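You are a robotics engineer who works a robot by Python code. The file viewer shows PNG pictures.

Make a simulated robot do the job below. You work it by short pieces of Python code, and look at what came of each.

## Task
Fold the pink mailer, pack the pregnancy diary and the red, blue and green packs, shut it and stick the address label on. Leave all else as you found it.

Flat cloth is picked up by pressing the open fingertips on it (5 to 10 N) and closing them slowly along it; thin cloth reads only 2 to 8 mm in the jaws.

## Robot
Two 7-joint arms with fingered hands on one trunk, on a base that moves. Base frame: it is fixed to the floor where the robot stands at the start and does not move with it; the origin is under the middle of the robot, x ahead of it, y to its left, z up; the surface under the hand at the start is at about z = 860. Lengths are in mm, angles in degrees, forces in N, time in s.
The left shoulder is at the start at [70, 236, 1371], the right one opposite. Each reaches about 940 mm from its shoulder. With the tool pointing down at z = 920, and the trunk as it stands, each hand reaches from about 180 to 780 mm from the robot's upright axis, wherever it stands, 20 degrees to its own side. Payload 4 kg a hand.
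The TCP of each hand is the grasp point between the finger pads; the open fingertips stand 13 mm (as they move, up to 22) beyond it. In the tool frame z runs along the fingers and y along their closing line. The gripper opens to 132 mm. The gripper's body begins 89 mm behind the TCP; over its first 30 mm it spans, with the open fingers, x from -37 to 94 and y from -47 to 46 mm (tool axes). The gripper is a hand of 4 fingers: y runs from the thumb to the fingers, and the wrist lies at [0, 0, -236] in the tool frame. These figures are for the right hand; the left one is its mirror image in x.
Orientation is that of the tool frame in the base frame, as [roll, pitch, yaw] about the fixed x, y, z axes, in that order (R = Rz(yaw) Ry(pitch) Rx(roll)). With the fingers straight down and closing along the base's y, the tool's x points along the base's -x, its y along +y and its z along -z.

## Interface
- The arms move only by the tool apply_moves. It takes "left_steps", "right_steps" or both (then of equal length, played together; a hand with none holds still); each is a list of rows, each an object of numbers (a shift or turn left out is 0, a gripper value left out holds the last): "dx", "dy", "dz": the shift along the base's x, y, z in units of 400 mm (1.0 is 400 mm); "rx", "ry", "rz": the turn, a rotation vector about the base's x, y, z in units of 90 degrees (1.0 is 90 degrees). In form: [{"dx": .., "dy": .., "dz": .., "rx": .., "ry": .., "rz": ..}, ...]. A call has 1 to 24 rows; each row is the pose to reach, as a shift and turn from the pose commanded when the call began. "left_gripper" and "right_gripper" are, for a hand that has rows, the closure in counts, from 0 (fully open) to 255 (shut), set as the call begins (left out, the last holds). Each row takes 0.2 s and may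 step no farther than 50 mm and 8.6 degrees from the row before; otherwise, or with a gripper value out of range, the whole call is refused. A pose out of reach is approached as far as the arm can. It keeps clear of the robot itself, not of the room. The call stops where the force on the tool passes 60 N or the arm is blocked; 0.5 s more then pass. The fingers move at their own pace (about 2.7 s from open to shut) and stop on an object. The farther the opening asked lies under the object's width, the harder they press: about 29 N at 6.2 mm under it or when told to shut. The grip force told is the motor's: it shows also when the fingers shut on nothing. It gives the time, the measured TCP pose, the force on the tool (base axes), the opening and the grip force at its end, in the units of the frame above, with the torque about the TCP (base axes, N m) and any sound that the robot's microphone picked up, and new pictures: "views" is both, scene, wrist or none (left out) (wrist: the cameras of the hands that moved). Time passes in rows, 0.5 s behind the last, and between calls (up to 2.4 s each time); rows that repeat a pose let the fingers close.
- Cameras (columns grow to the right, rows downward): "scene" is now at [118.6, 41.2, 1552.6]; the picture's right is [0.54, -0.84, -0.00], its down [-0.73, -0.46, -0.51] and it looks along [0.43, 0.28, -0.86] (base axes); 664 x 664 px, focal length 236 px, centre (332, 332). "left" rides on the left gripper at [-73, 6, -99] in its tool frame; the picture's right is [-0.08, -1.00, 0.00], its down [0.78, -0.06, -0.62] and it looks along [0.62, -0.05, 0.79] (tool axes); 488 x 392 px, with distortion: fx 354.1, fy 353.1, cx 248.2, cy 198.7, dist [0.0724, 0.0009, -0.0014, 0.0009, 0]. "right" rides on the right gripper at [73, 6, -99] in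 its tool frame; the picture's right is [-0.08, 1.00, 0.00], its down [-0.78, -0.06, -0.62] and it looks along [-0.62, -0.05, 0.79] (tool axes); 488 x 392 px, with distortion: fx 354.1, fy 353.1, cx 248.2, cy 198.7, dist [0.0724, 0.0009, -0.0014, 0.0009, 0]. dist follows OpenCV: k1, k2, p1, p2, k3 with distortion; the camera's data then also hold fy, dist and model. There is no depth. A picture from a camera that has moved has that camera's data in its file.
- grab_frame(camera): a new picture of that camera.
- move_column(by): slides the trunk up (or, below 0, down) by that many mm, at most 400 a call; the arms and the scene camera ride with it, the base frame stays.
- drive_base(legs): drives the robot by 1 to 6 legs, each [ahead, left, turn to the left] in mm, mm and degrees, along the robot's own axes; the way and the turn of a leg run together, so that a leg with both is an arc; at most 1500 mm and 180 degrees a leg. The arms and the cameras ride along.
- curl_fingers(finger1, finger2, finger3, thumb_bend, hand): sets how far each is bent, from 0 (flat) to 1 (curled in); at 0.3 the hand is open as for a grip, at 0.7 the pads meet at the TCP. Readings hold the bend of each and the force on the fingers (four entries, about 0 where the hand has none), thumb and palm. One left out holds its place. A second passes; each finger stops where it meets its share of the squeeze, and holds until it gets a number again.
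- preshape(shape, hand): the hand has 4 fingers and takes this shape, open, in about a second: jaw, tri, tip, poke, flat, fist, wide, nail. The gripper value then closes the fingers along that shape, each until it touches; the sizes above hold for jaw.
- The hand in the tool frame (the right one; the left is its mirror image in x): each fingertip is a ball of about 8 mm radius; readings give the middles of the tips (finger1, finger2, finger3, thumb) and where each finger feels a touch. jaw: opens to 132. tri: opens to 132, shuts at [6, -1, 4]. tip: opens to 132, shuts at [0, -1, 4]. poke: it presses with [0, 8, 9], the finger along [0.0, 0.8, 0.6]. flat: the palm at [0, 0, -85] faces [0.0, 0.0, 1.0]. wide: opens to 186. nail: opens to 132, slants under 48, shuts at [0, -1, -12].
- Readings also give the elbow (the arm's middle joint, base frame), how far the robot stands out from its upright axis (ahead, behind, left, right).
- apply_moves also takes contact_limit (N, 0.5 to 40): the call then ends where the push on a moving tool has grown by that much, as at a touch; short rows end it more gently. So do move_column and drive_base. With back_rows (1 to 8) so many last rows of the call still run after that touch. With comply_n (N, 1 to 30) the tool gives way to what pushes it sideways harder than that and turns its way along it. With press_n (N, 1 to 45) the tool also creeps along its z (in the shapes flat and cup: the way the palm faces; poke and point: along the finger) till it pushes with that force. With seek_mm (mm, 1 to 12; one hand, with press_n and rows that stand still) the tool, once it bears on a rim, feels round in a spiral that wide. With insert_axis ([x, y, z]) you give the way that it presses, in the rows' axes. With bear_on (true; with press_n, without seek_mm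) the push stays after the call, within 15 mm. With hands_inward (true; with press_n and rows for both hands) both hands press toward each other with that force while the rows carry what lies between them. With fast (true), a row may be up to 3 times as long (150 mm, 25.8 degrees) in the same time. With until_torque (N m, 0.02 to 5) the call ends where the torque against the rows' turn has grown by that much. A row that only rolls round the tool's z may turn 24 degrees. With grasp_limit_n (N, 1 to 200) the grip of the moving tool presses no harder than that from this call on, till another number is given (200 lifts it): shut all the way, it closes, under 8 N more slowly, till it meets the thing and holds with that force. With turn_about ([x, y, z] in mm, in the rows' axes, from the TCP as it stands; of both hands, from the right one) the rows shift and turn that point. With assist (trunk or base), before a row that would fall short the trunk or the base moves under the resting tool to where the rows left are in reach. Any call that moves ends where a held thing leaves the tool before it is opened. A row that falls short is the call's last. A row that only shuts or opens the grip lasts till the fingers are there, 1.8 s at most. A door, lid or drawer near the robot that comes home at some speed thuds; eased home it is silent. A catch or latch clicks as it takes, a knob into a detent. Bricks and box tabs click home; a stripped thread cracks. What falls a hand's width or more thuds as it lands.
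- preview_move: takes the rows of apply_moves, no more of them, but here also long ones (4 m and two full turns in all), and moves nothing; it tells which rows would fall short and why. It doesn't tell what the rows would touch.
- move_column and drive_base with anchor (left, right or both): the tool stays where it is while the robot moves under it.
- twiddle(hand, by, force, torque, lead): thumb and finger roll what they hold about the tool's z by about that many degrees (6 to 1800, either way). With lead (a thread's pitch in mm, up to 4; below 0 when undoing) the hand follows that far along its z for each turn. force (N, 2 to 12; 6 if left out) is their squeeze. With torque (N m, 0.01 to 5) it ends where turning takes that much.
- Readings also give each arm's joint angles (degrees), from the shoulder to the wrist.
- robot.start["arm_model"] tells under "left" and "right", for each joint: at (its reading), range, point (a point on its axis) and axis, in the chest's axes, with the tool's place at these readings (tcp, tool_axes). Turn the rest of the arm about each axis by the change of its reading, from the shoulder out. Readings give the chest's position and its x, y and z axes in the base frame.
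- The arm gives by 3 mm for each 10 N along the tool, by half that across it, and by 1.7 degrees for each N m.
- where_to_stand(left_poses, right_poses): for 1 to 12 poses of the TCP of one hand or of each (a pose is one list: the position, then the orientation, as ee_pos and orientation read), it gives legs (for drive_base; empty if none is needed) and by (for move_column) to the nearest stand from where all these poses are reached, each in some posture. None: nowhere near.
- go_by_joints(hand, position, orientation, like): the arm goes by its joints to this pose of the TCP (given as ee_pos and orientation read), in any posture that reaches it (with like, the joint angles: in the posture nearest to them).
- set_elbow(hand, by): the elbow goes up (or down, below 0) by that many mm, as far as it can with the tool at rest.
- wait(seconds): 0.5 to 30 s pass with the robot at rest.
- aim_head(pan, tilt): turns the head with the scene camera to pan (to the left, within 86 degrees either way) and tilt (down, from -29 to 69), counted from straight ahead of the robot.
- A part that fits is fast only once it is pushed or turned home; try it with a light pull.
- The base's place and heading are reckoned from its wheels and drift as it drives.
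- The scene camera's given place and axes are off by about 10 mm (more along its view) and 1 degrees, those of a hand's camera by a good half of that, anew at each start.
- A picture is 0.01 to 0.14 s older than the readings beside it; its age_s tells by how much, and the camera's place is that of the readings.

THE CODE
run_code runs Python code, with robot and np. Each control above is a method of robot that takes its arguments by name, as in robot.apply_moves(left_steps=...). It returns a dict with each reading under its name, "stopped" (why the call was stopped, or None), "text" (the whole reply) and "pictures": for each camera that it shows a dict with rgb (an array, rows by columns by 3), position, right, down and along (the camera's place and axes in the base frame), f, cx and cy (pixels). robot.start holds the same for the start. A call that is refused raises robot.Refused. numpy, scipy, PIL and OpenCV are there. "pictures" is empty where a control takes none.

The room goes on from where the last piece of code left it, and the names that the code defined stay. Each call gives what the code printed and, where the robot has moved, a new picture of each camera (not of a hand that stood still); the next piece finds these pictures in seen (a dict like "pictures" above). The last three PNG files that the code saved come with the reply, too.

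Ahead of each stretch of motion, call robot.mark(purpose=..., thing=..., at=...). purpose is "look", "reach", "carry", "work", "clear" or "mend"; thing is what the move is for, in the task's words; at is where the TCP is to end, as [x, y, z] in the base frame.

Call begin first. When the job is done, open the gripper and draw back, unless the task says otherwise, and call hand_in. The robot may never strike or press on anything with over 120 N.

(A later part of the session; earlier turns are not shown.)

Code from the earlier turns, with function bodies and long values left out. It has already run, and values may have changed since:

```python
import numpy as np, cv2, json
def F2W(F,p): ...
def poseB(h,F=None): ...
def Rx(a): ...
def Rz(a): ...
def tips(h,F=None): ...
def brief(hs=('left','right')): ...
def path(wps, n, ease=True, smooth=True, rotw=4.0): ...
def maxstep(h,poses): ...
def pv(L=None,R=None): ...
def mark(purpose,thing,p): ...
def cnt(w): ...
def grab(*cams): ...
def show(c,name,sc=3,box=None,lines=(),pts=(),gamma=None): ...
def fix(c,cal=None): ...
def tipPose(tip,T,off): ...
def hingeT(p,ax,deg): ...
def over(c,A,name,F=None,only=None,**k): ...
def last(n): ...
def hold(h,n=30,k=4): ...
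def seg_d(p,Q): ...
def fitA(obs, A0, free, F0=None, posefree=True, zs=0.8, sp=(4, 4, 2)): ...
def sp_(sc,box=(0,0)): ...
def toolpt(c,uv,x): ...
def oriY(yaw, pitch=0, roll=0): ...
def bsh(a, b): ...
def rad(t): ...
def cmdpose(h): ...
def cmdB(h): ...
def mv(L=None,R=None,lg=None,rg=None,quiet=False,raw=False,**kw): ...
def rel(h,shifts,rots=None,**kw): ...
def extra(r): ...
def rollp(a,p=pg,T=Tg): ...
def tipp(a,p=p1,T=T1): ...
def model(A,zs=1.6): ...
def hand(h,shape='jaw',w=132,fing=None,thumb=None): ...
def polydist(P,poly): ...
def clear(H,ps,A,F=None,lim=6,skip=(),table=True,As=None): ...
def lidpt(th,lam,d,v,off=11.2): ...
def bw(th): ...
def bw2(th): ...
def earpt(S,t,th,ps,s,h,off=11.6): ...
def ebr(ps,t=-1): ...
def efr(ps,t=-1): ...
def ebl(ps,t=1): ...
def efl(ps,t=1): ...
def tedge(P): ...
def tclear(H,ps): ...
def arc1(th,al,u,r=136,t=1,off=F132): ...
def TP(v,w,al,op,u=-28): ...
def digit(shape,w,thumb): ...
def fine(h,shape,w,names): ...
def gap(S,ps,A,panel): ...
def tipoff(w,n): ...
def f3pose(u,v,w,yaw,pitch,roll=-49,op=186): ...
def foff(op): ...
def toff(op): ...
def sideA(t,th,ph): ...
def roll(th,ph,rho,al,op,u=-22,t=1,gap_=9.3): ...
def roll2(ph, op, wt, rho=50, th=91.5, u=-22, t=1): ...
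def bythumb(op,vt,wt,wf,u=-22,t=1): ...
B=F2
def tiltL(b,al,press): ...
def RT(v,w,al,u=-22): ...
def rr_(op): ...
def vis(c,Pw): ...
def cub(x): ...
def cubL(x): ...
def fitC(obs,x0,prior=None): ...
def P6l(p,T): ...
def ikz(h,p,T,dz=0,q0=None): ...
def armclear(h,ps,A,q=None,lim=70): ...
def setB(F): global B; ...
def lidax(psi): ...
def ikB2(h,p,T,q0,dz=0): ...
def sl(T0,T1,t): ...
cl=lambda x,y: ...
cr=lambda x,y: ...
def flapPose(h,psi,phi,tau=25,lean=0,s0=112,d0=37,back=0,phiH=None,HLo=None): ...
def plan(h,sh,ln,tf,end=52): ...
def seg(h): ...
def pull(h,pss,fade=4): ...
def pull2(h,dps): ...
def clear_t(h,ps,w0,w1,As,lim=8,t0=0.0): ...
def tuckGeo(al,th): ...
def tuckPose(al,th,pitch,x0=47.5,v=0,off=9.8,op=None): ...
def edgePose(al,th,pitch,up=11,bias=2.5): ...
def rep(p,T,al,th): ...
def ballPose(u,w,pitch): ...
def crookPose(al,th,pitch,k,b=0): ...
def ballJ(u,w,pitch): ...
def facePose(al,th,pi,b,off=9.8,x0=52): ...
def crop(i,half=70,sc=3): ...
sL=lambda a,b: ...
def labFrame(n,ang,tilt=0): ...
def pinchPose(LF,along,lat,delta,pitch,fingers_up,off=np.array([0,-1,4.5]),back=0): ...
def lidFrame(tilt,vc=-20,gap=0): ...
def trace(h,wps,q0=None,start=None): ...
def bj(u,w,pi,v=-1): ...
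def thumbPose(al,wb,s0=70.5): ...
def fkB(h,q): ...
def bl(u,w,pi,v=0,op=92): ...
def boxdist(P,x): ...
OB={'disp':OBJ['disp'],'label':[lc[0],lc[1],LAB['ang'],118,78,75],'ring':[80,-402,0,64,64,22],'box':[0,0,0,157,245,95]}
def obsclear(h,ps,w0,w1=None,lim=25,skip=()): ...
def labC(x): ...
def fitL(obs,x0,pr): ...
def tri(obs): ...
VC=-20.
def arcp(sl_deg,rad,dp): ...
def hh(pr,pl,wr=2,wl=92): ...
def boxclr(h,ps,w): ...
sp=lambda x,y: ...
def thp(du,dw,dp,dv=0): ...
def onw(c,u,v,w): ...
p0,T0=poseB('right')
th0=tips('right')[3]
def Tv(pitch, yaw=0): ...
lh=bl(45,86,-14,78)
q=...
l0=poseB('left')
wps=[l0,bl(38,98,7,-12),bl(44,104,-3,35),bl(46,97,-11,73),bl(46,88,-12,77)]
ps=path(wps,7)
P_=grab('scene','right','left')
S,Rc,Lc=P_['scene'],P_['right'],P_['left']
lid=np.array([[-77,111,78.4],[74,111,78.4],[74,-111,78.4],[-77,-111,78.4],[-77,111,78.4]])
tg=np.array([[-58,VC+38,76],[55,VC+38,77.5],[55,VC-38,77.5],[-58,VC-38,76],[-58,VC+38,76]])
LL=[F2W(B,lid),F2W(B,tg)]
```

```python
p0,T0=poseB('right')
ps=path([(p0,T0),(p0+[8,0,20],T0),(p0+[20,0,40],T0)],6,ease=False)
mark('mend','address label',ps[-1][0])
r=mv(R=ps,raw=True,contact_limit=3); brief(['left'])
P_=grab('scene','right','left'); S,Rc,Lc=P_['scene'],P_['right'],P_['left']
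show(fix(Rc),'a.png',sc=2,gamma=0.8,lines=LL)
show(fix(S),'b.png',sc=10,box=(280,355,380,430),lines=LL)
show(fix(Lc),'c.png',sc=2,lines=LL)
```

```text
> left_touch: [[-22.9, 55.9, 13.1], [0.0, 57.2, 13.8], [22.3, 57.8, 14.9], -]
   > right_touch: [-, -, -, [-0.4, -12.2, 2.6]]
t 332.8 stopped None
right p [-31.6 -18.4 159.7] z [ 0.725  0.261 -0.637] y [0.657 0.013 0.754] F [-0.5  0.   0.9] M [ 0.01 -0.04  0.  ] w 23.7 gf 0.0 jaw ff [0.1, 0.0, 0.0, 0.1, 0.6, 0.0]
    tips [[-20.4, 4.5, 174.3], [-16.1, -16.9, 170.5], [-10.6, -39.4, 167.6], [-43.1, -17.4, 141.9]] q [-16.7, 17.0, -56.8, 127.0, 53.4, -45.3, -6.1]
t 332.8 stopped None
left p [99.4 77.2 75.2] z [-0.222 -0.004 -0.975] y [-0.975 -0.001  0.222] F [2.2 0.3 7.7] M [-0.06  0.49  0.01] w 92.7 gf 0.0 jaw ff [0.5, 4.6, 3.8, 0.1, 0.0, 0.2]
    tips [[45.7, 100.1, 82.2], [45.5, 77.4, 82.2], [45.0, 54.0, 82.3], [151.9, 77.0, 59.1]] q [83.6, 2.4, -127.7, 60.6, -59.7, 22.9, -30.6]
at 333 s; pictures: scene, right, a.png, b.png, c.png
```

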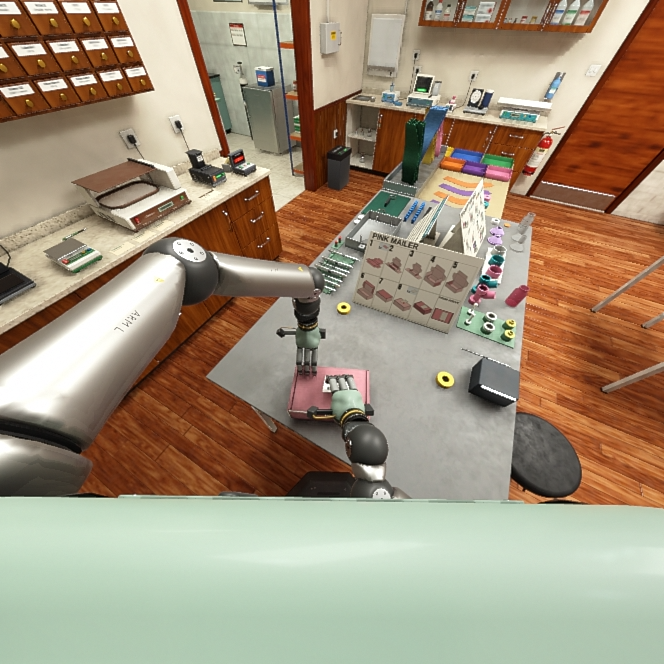

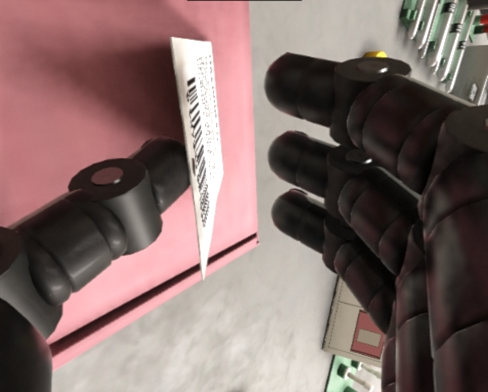

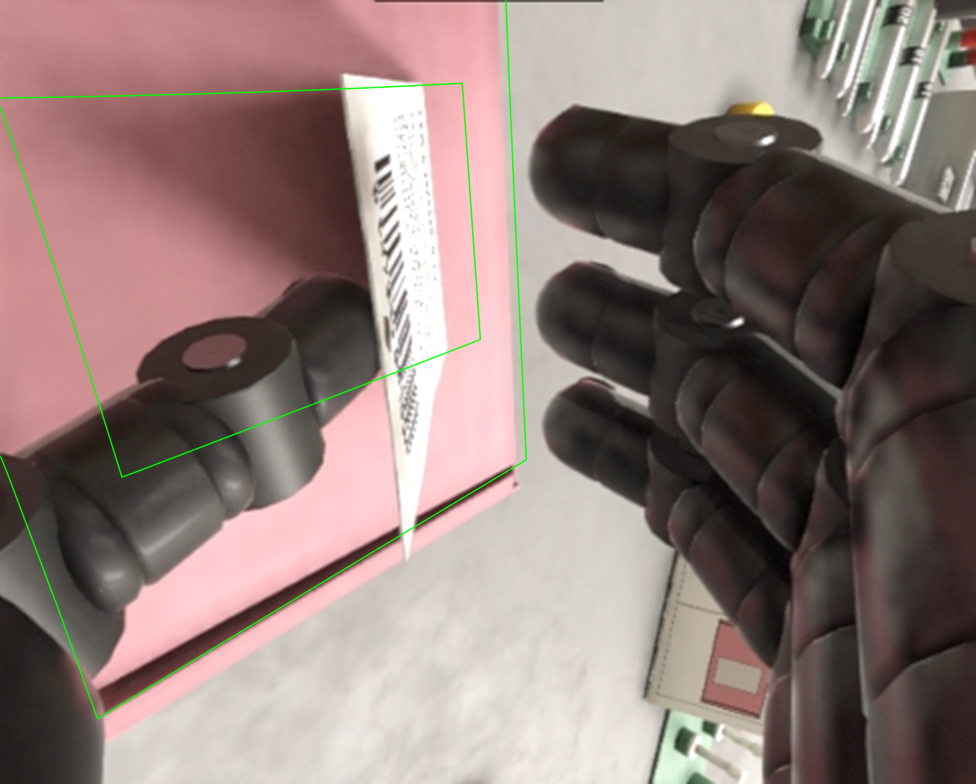

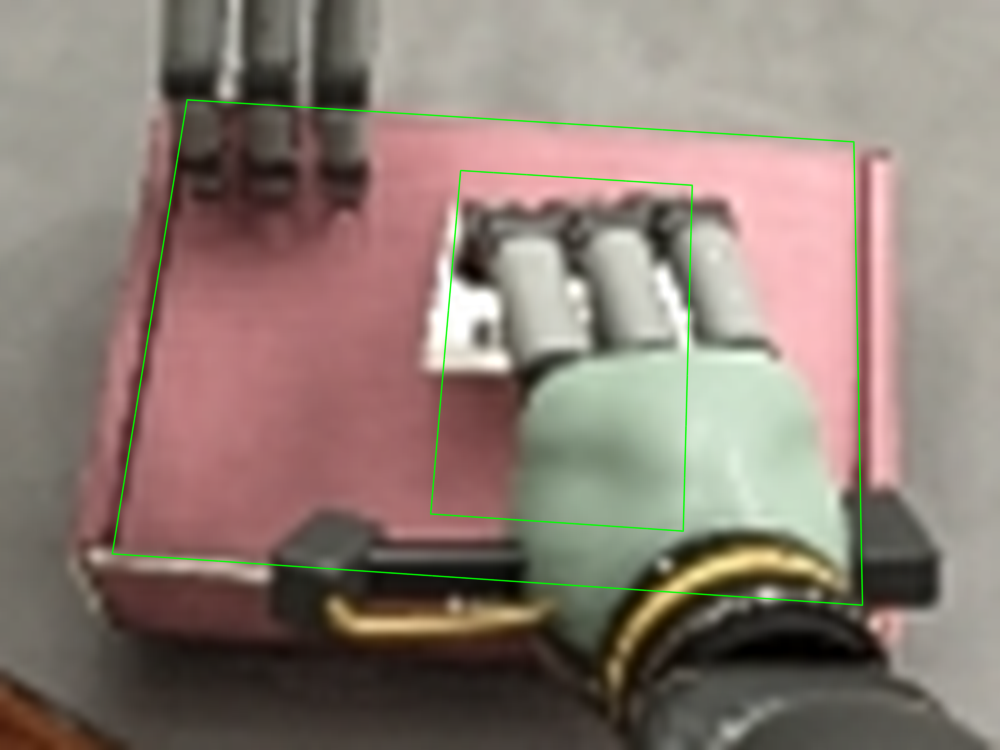

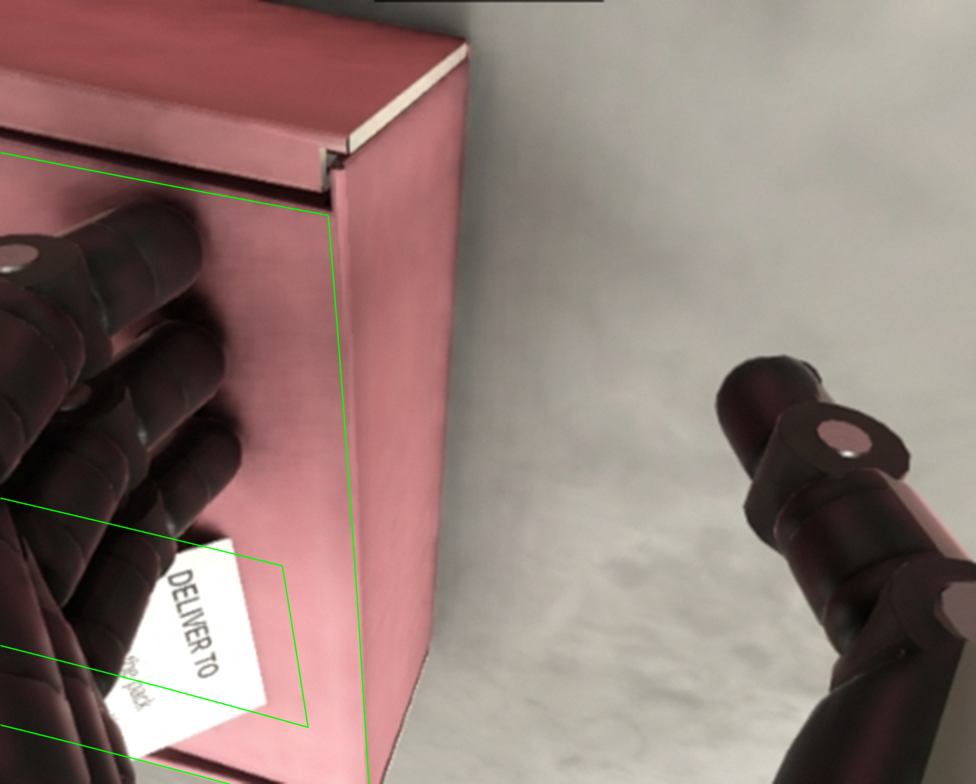

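```python
NL=tri([(Rc,(342/2,73/2)),(S,sp(423,370))]); print('NL',NL)
FLc=tri([(Rc,(422/2,83/2)),(Lc,(231/2,539/2)),(S,sp(453,205))]); print('FL',FLc)
FRc=tri([(Rc,(447/2,351/2)),(Lc,(266/2,703/2))]); print('FR',FRc)
print(np.linalg.norm(NL[0]-FLc[0]))
p0,T0=poseB('right'); th0=tips('right')[3]
TIE=np.array([0,9.,-2.])
tie0=th0+T0@TIE; far0=(FLc[0]+FRc[0])/2; print(tie0,far0,np.linalg.norm(tie0-far0))
TF=Tv(92,15)
def plan(n,op0=23,op1=72,rate=49):
    out=[]
    for i in range(1,n+1):
        t=i/n; s=np.clip((t-0.1)/0.9,0,1); s=s*s*(3-2*s)*0.6+0.4*s
        fu=far0[0]+(59.5-far0[0])*min(1,t/0.3)-3*np.clip((t-0.85)/0.15,0,1)
        ang=np.radians(43.5+(11.5-43.5)*s); rad=108.5+(101-108.5)*s
        tie=np.array([fu-rad*np.cos(ang),tie0[1]+(-19.5-tie0[1])*min(1,t/0.3),75.5+rad*np.sin(ang)])
        T=sl(T0,TF,s); op=min(op1,op0+rate*0.2*i)
        out.append(tipPose(tie,T,toff(op)+TIE)+(op,))
    return out
pl=plan(12); ps=[(p,T) for p,T,o in pl]
print(maxstep('right',ps))
for p,T,o in pl:
    S_,N_=hand('right','jaw',o); P=p+S_[:,:3]@T.T; dd=boxdist(P,[-2.5,0,0,156,236,75])-S_[:,3]; k=dd.argmin()
    print(p.round(1),round(o),'thumb',(p+T@toff(o)).round(1),'f2',(p+T@foff(o)).round(1),N_[k],dd[k].round(1),hh((p,T),poseB('left'),wr=o))
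pv(R=ps)
```

```text
NL (array([-44.84623097,  18.74073058, 156.83008432]), array([ 0. , -0. ,  0.3,  0. ]))
FL (array([41.18168375, 19.03555396, 75.08964457]), array([-1. , -0.8,  0.5,  1.2,  0.1,  0.7]))
FR (array([ 40.71179577, -57.66047568,  74.99942145]), array([-1.4, -0.7,  0.5,  1.3]))
118.66924000852028
[-38.62435846 -17.75307385 149.98303414] [ 40.94673976 -19.31246086  75.04453301] 109.31500496881432
(np.float64(10.185760479431027), np.float64(6.35222916293204))
[-23.2 -18.5 163.9] 33 thumb [-37.1 -17.8 142.1] f2 [ -3.7 -16.9 179.2] thtip 57.1 (76, np.str_('f1tip'), np.str_('f3p'))
[-15.9 -18.7 165. ] 43 thumb [-33.6 -18.5 140.3] f2 [  7.5 -16.6 183.3] thtip 55.3 (71, np.str_('f1tip'), np.str_('f3p'))
[ -8.8 -18.4 163.7] 52 thumb [-31.3 -19.2 137. ] f2 [ 19.1 -15.5 183.9] thtip 52.0 (64, np.str_('f1tip'), np.str_('f3p'))
[ -3.6 -17.5 160.5] 62 thumb [-31.7 -19.8 132.7] f2 [ 29.5 -13.2 181.4] thtip 47.7 (55, np.str_('f1tip'), np.str_('f3p'))
[ -0.6 -15.8 155.4] 72 thumb [-35.4 -20.1 127.5] f2 [ 38.2  -9.8 175.7] thtip 42.5 (45, np.str_('f1tip'), np.str_('f3p'))
[ -1.6 -14.6 146. ] 72 thumb [-38.9 -20.5 121.9] f2 [ 38.9  -7.2 162.1] thtip 36.9 (35, np.str_('f1tip'), np.str_('f3p'))
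[ -2.5 -13.4 136. ] 72 thumb [-41.9 -20.8 116.1] f2 [ 39.3  -4.9 147.6] thtip 31.1 (27, np.str_('f1tip'), np.str_('f3p'))
[ -3.3 -12.4 125.9] 72 thumb [-44.3 -21.1 110.3] f2 [ 39.3  -2.8 132.9] thtip 25.3 (22, np.str_('f1d'), np.str_('f3p'))
[ -3.9 -11.6 116.3] 72 thumb [-46.1 -21.4 104.9] f2 [ 39.   -1.3 119. ] thtip 19.9 (17, np.str_('f1m'), np.str_('f3p'))
[ -4.5 -10.9 107.8] 72 thumb [-47.3 -21.6 100.2] f2 [ 3.840e+01 -1.000e-01  1.066e+02] thtip 15.2 (14, np.str_('f1m'), np.str_('f3m'))
[ -6.2 -10.5 101. ] 72 thumb [-49.2 -21.8  96.5] f2 [36.5  0.6 96.7] thtip 11.5 (12, np.str_('f1m'), np.str_('f3m'))
[ -8.1 -10.3  96.4] 72 thumb [-51.2 -21.8  94. ] f2 [34.3  1.1 90.1] f1tip 7.1 (11, np.str_('f1m'), np.str_('f3m'))
every row is in reach
right fingertips at the last pose, as now bent (base frame): [[275.0, 358.0, 952.0], [293.0, 345.0, 952.0], [312.0, 332.0, 952.0], [269.0, 313.0, 955.0]]
at 333 s; pictures: scene
```

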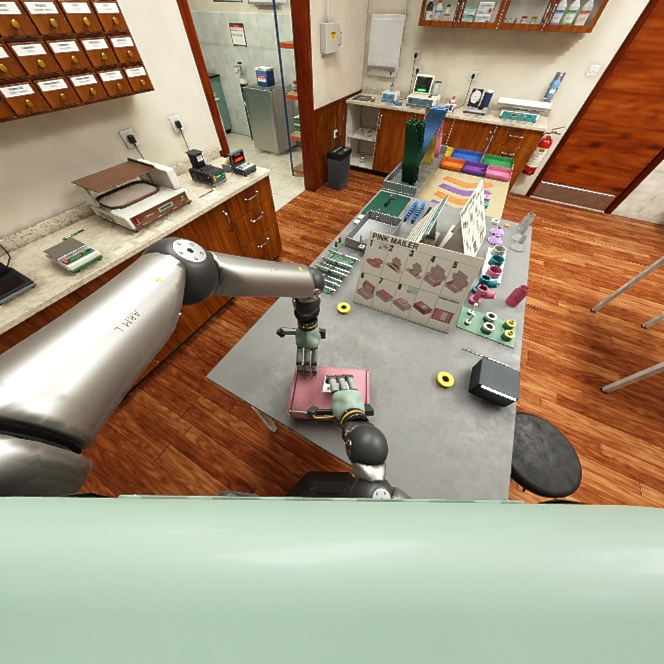

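```python
def plan(n=14,op0=23,op1=72,rate=49):
    out=[]
    for i in range(1,n+1):
        t=i/n; s=np.clip((i-3.5)/(n-3.5),0,1); s=s*s*(3-2*s)*0.6+0.4*s
        fu=far0[0]+(60-far0[0])*min(1,max(0,(i-0.7)/3.3))-3*np.clip((t-0.85)/0.15,0,1)
        lift=np.interp(i,[0,1,3,5,7],[0,7,10,6,0])
        ang=np.radians(43.3+(11.5-43.3)*s); rad=109+(101.5-109)*s
        tie=np.array([fu-rad*np.cos(ang),tie0[1]+(-19.0-tie0[1])*min(1,t/0.3),75.3+lift+rad*np.sin(ang)])
        T=sl(T0,TF,s); op=min(op1,op0+rate*0.2*i)
        out.append(tipPose(tie,T,toff(op)+TIE)+(op,))
    return out
pl=plan(); ps=[(p,T) for p,T,o in pl]; print(maxstep('right',ps))
mark('mend','address label',ps[-1][0])
r=mv(R=ps,rg=cnt(72),raw=True); brief(['left'])
P_=grab('scene','right','left'); S,Rc,Lc=P_['scene'],P_['right'],P_['left']
tg=np.array([[-60,VC+38,73],[57,VC+38,75.5],[57,VC-38,75.5],[-60,VC-38,73],[-60,VC+38,73]]); LL=[F2W(B,lid),F2W(B,tg)]
show(fix(Rc),'a.png',sc=2,gamma=0.8,lines=LL)
show(fix(S),'b.png',sc=10,box=(280,355,380,430),lines=LL)
show(fix(Lc),'c.png',sc=2,lines=LL)
```

```text
(np.float64(11.875900563620494), np.float64(6.524245396557901))
   > left_touch: [[-24.1, 57.6, 13.7], -, [23.6, 57.9, 13.9], -]
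   > right_touch: [-, -, -, [-2.1, -42.3, -3.6]]
t 337.3 stopped None
right p [-9.5 -9.1 98.2] z [-0.049 -0.013 -0.999] y [ 0.964  0.26  -0.051] F [-3.2 -2.7  5.1] M [-0.05  0.22  0.06] w 73.9 gf 0.1 jaw ff [0.0, 0.1, 0.1, 0.0, 2.8, 0.0]
    tips [[25.9, 24.7, 91.3], [31.6, 2.1, 91.5], [38.8, -19.7, 90.6], [-57.0, -22.0, 98.8]] q [15.3, 4.1, -51.1, 98.1, 44.4, -113.3, -4.8]
t 337.3 stopped None
left p [99.5 77.3 75.1] z [-0.222 -0.002 -0.975] y [-0.975 -0.001  0.222] F [1.1 0.7 7.4] M [-0.02  0.45 -0.05] w 91.6 gf 0.0 jaw ff [4.2, 0.0, 3.3, 0.0, 0.0, 0.0]
    tips [[45.8, 100.2, 82.1], [45.5, 77.5, 82.1], [46.1, 54.5, 82.3], [152.4, 77.4, 59.0]] q [83.6, 2.4, -127.7, 60.5, -59.7, 22.9, -30.6]
at 337 s; pictures: scene, right, a.png, b.png, c.png
```

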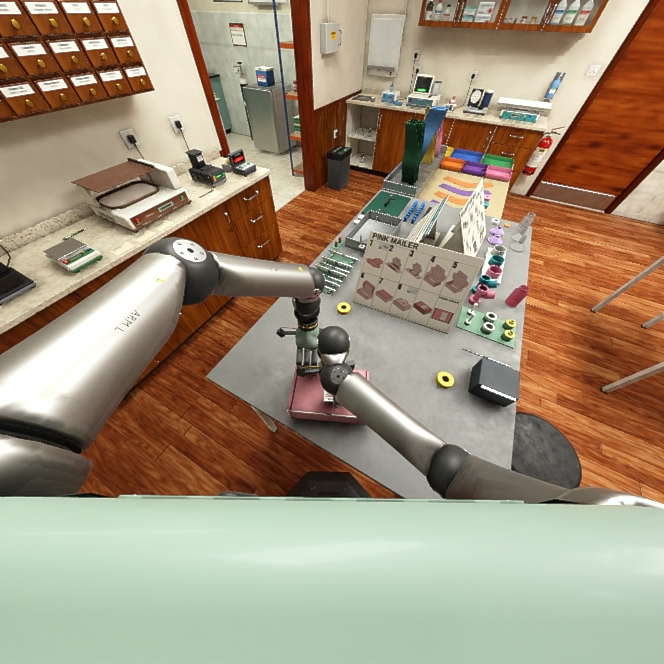

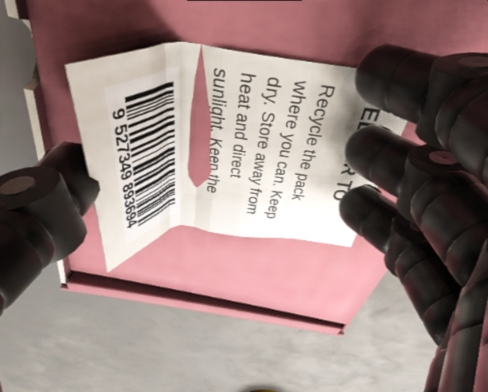

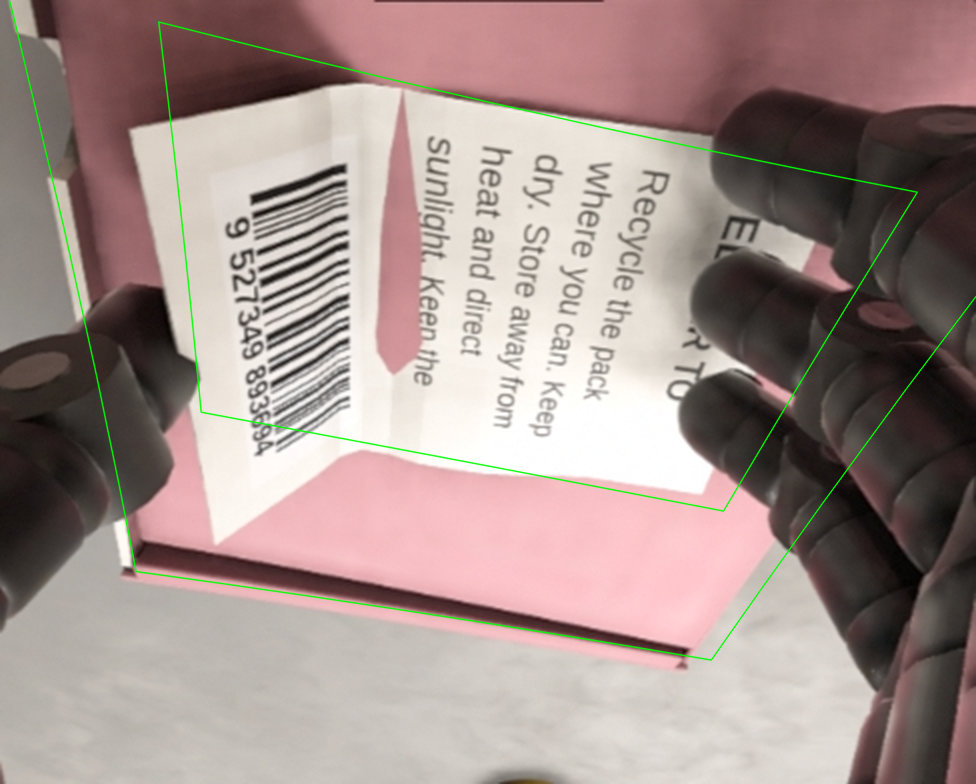

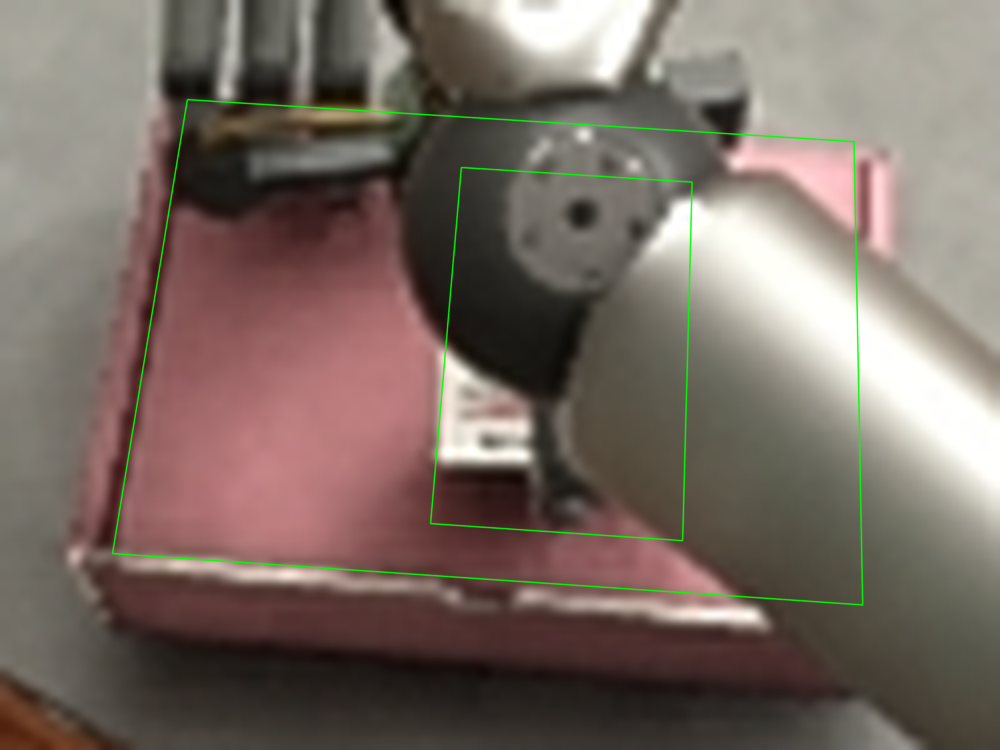

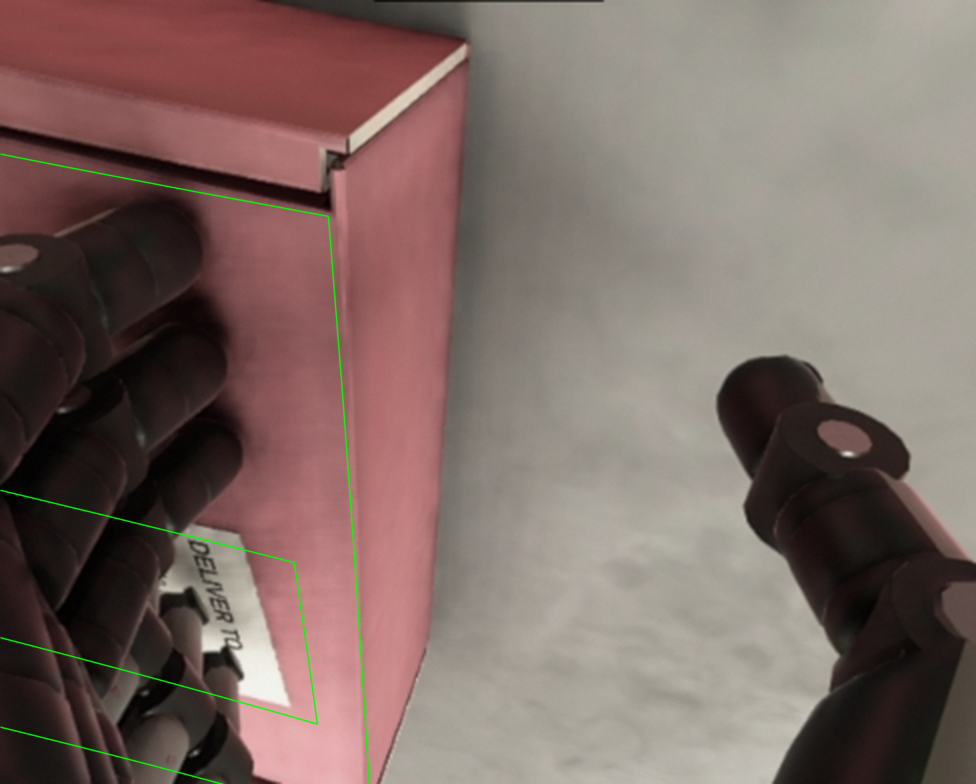

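```python
for nm,c,uv,w in (('FL',Lc,(240,534),75.5),('FR',Lc,(290,706),75.5),('FR',Rc,(702,494),75.5),('left edge',Rc,(710,133),75),('left edge',Rc,(403,89),73),('right edge',Rc,(440,468),73),('band tip',Rc,(393,375),72.5),
   ('rearR',Rc,(686,669),78.4),('frontR',Rc,(122,577),78.4),('front',Rc,(14,2),78.4),('rearL',Lc,(348,152),78.4),('rear',Lc,(365,780),78.4),('rearL bottom',Lc,(467,44),0),('rearR bottom',Lc,(430,646),0)):
    print(nm,onw(c,uv[0]/2,uv[1]/2,w).round(1))
print('FR',tri([(Rc,(702/2,494/2)),(Lc,(290/2,706/2))]))
print('NL',tri([(Rc,(130/2,130/2)),(S,sp(437,463))]))
print(r['text'])
show(fix(Rc),'a.png',sc=4,box=(0,20,250,310),gamma=0.7)
```

```text
FL [44.1 24.  75.5]
FR [ 48.9 -51.6  75.5]
FR [ 50.6 -54.1  75.5]
left edge [22.9 20.5 75. ]
left edge [-24.3  16.8  73. ]
right edge [ -7.4 -62.6  73. ]
band tip [-20.6 -38.9  72.5]
rearR [  69.4 -117.2   78.4]
frontR [ -80.6 -114.3   78.4]
front [-76.4  17.5  78.4]
rearL [ 77.9 121.4  78.4]
rear [ 72.8 -79.1  78.4]
rearL bottom [ 74.9 120.2   0. ]
rearR bottom [  70.5 -125.7    0. ]
FR (array([ 49.59806029, -52.49630286,  76.20325512]), array([-0.4, -1.1,  0.5,  1.5]))
NL (array([-51.41820094,  14.70550411, 103.78903178]), array([-0. , -0. ,  0.5, -0.2]))
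t: 337.3
left_ee_pos: [311.5, 464.6, 936.1]
left_orientation: [167.2, -0.1, -51.7]
left_ft_force: [0.4, 1.2, 7.4]
left_still pressing with: 8
left_moment: [-0.29, 0.34, -0.05]
left_grip_width: 91.6
left_grip_force: 0.0
left_shape: jaw
left_bend: [0.42, 0.42, 0.42, 0.42]
left_finger forces: [4.2, 0.0, 3.3, 0.0, 0.0, 0.0]
left_fingertips: [[-23.0, 53.9, 5.0], [-0.3, 54.2, 5.1], [22.7, 53.7, 4.9], [-0.1, -55.2, 4.0]]
left_touch: [[-24.1, 57.6, 13.7], -, [23.6, 57.9, 13.9], -]
left_joint angles: [83.6, 2.4, -127.7, 60.5, -59.7, 22.9, -30.6]
left_elbow: [121.1, 506.8, 1401.2]
right_ee_pos: [279.2, 329.3, 959.2]
right_orientation: [-177.1, 0.0, 143.3]
right_ft_force: [-0.9, -4.1, 5.1]
right_moment: [-0.18, 0.14, 0.06]
right_grip_width: 73.9
right_grip_force: 0.1
right_shape: jaw
right_bend: [0.48, 0.49, 0.48, 0.47]
right_finger forces: [0.0, 0.1, 0.1, 0.0, 2.8, 0.0]
right_fingertips: [[23.4, 43.3, 4.7], [0.1, 42.9, 4.5], [-22.8, 44.2, 5.4], [-0.1, -49.1, 1.9]]
right_touch: [-, -, -, [-2.1, -42.3, -3.6]]
right_joint angles: [15.3, 4.1, -51.1, 98.1, 44.4, -113.3, -4.8]
right_elbow: [249.9, 3.7, 1129.6]
right joints allow a turn about the tool's z of: [180.0, -170.0]
trunk travel left (down, up): [-939.0, 1.0]
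robot x, y, heading: [-38.9, 60.5, 41.3]
stands out: [642.0, 288.0, 308.0, 311.0]
chest position: [-36.5, 63.6, 1459.6]
chest axes: [[0.7508, 0.6605, -0.0023], [-0.6605, 0.7508, 0.0003], [0.0019, 0.0013, 1.0]]
head pan, tilt: [0.1, 55.1]
at 337 s; pictures: a.png
```

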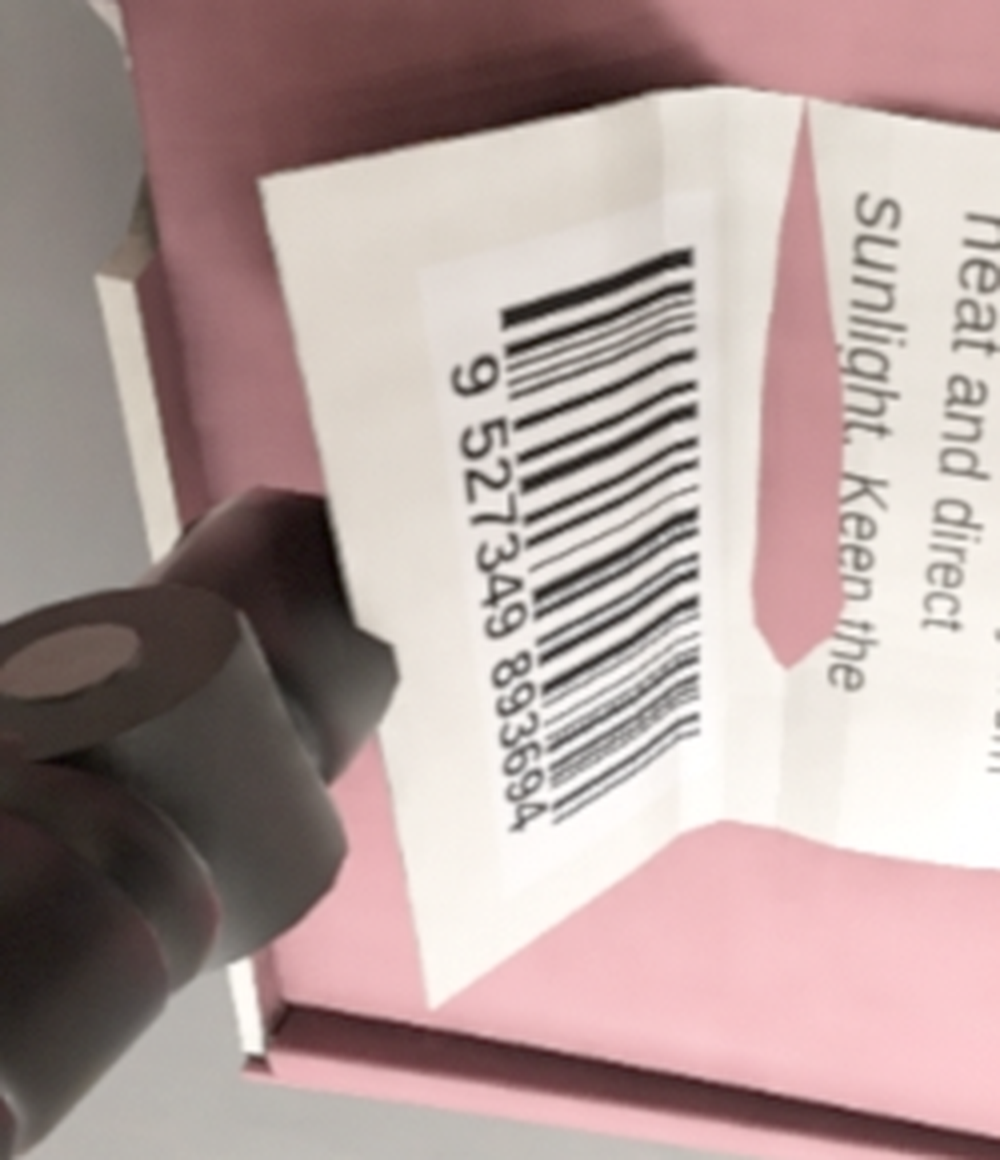

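```python
print(robot.start['arm_model']['right']['range'])
p0,T0=poseB('right'); tie0=p0+T0@(toff(72)+TIE); print(tie0)
def tp(du,dv,dw,dy,dp=0): return tipPose(tie0+[du,dv,dw],Rz(dy)@T0@Rx(dp),toff(72)+TIE)
ps=[tp(1,1,5,0),tp(5,3,11,-1.5),tp(12,6,14,-3.8),tp(18,8,14,-5.3),tp(19.5,8.5,13,-5.6)]
print([hh(q,poseB('left'),wr=72)[0] for q in ps]); pv(R=ps)
mark('mend','address label',ps[-1][0])
r=mv(R=ps,raw=True); brief(['left'])
P_=grab('scene','right','left'); S,Rc,Lc=P_['scene'],P_['right'],P_['left']
def LF2(P): return np.array([-2.3,3.6,0])+np.asarray(P,float)@Rz(-1.3).T
lid=LF2([[-75.5,111,78.4],[75.5,111,78.4],[75.5,-111,78.4],[-75.5,-111,78.4],[-75.5,111,78.4]])
tg=LF2([[-58,18,73],[58,18,75.5],[58,-58,75.5],[-58,-58,73],[-58,18,73]]); LL=[F2W(B,lid),F2W(B,tg)]
show(fix(Rc),'a.png',sc=2,gamma=0.8,lines=LL)
show(fix(S),'b.png',sc=10,box=(280,355,380,430),lines=LL)
show(fix(Lc),'c.png',sc=2,lines=LL)
```

```text
[[-66.0, 170.0], [-23.0, 147.0], [-147.0, 147.0], [2.0, 144.0], [-84.0, 84.0], [-115.0, 115.0], [-172.0, 172.0]]
[-43.95221117 -18.36946692  98.00282674]
[10, 8, 7, 7, 7]
every row is in reach
right fingertips at the last pose, as now bent (base frame): [[307.0, 394.0, 964.0], [323.0, 378.0, 964.0], [341.0, 363.0, 964.0], [261.0, 310.0, 969.0]]
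   > left_touch: [[-22.1, 57.6, 14.3], [2.0, 56.1, 14.0], [23.6, 57.2, 13.9], -]
   > right_touch: [-, -, -, [-0.9, -37.5, 6.4]]
t 339.0 stopped None
right p [ 13.5  -5.6 109.9] z [-0.034 -0.006 -0.999] y [ 0.986  0.165 -0.035] F [-1.1 -1.7 -0.1] M [-0.01 -0.01  0.08] w 71.2 gf 0.1 jaw ff [0.0, 0.1, 0.1, 0.0, 0.7, 0.1]
    tips [[52.1, 24.6, 103.7], [55.6, 1.6, 103.9], [60.6, -20.8, 103.0], [-31.0, -13.2, 107.9]] q [17.8, 2.9, -50.1, 96.3, 45.3, -113.7, -1.2]
t 339.0 stopped None
left p [99.5 76.4 74.5] z [-0.222  0.002 -0.975] y [-0.975 -0.     0.222] F [0.1 1.6 9.9] M [ 0.    0.57 -0.13] w 92.4 gf 0.1 jaw ff [4.9, 0.7, 3.9, 0.1, 0.0, 0.1]
    tips [[45.9, 99.3, 81.6], [45.6, 76.6, 81.5], [46.1, 53.6, 81.6], [152.5, 76.5, 58.4]] q [83.8, 2.5, -127.7, 61.1, -59.8, 22.5, -30.6]
at 339 s; pictures: scene, right, a.png, b.png, c.png
```

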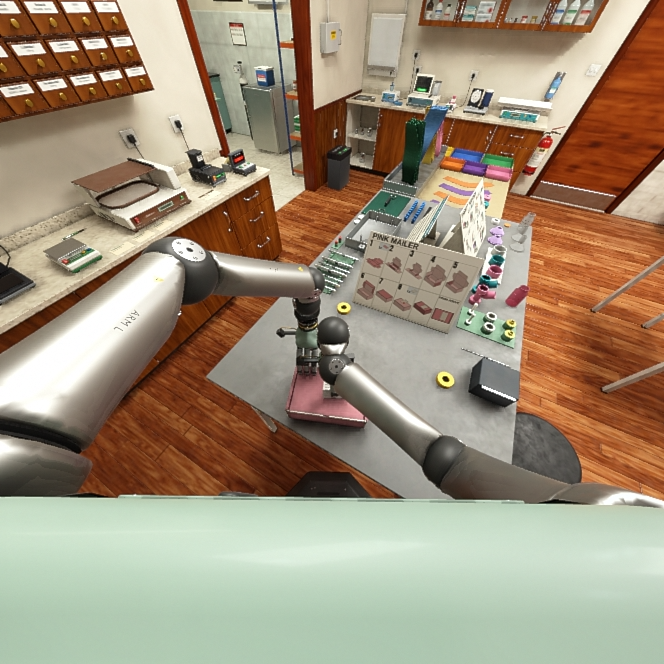

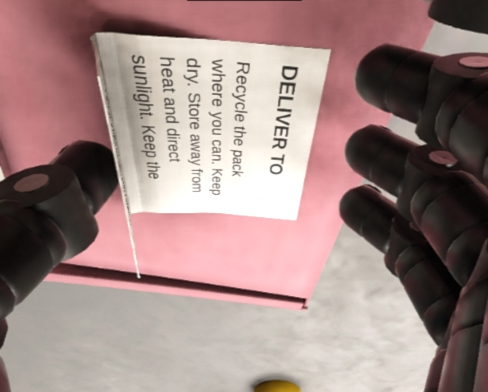

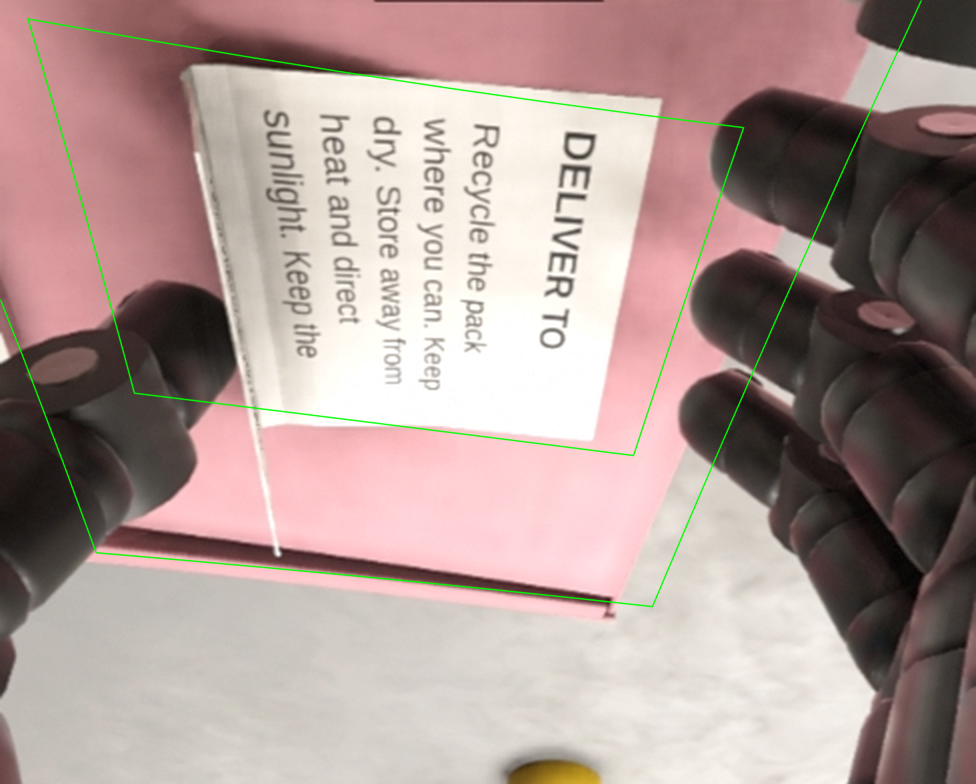

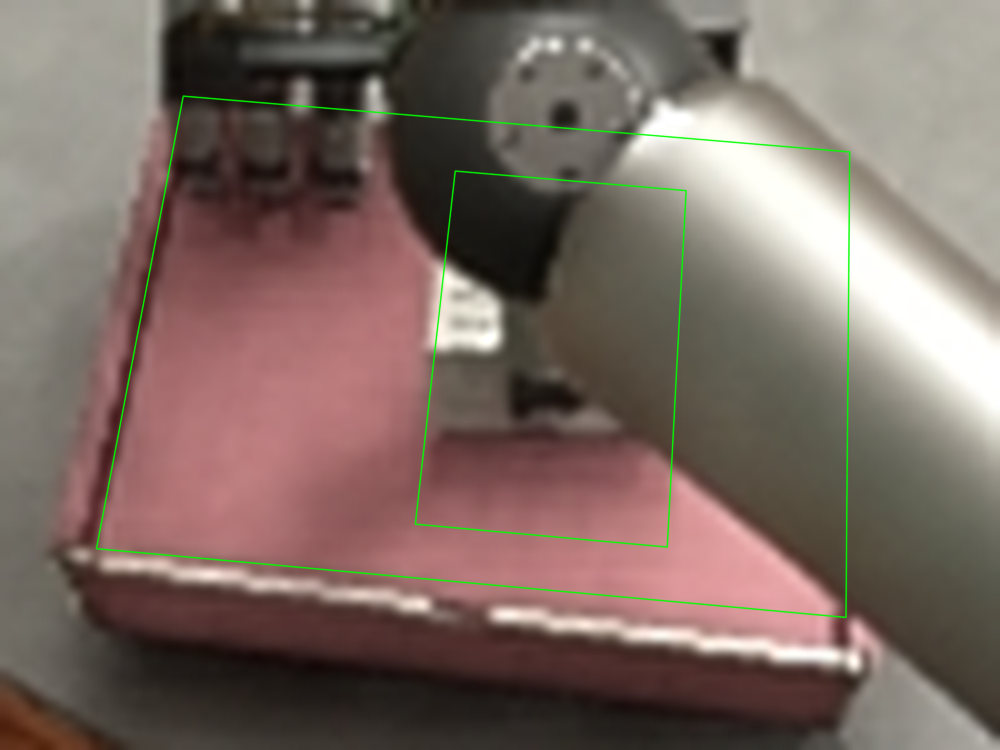

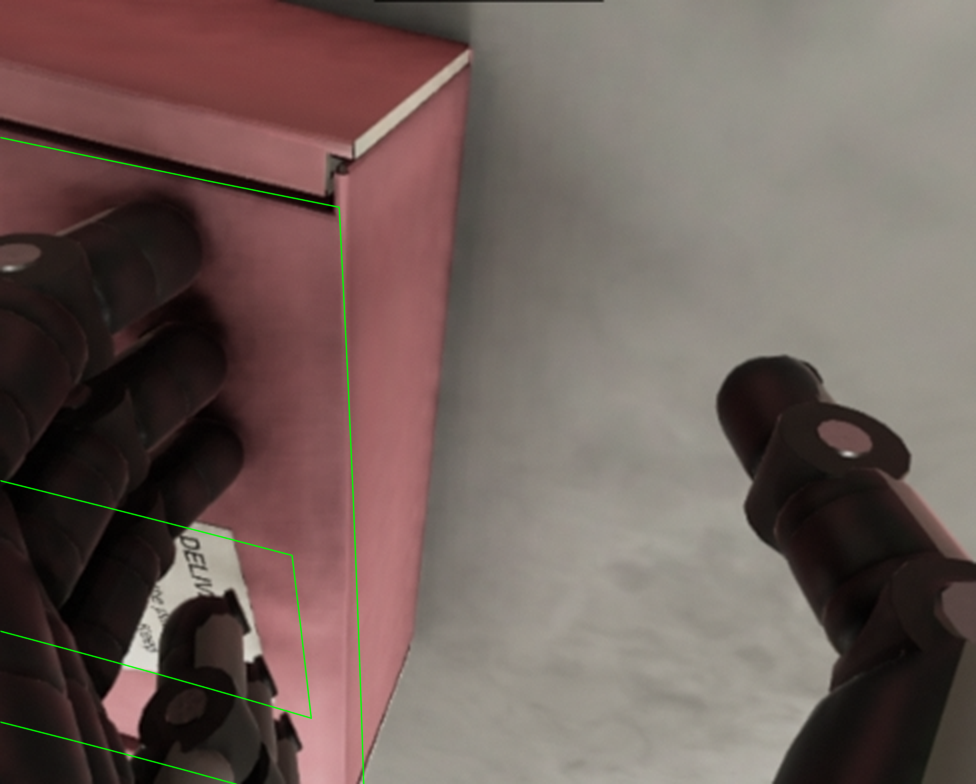

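```python
M={}
for nm,c,uv,w in (('FL',Rc,(661,99),75.5),('FR',Rc,(593,440),75.5),('FL2',Lc,(231,530),75.5),('kL',Rc,(232,66),73.5),('kR',Rc,(300,424),73.5),
   ('rearR',Rc,(615,617),78.4),('sideR',Rc,(92,560),78.4),('rear',Rc,(864,48),77),('rearL',Lc,(352,156),78.4),('rear2',Lc,(358,780),78.4),('sideL',Lc,(2,62),78.4),('rearL bottom',Lc,(471,48),0),('rearR bottom',Lc,(412,640),0)):
    M[nm]=onw(c,uv[0]/2,uv[1]/2,w); print(nm,M[nm].round(1))
for nm,uv in (('frontL',(57,552)),('frontR',(872,662))):
    M[nm]=onw(S,*sp(*uv),78.4); print(nm,M[nm].round(1))
print('NL',tri([(Rc,(197/2,153/2)),(S,sp(430,350))]))
show(fix(Rc),'a.png',sc=4,box=(0,10,250,310),gamma=0.7)
show(fix(S),'b.png',sc=10,box=(280,355,380,430))
```

```text
FL [41.6 23.4 75.5]
FR [ 44.2 -52.2  75.5]
FL2 [41.2 24.5 75.5]
kL [-28.9  20.3  73.5]
kR [-24.6 -57.6  73.5]
rearR [  61.6 -115.8   78.4]
sideR [ -82.1 -109.1   78.4]
rear [69.6 33.4 77. ]
rearL [ 78.4 121.   78.4]
rear2 [ 69.5 -80.9  78.4]
sideL [ 25.  125.7  78.4]
rearL bottom [ 76. 120.   0.]
rearR bottom [  61.2 -124.2    0. ]
frontL [-77.1 127.6  78.4]
frontR [ -92.5 -113.1   78.4]
NL (array([-20.7891586 ,  21.09563377, 112.52572334]), array([ 0. ,  0. , -0.1,  0. ]))
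at 339 s; pictures: a.png, b.png
```

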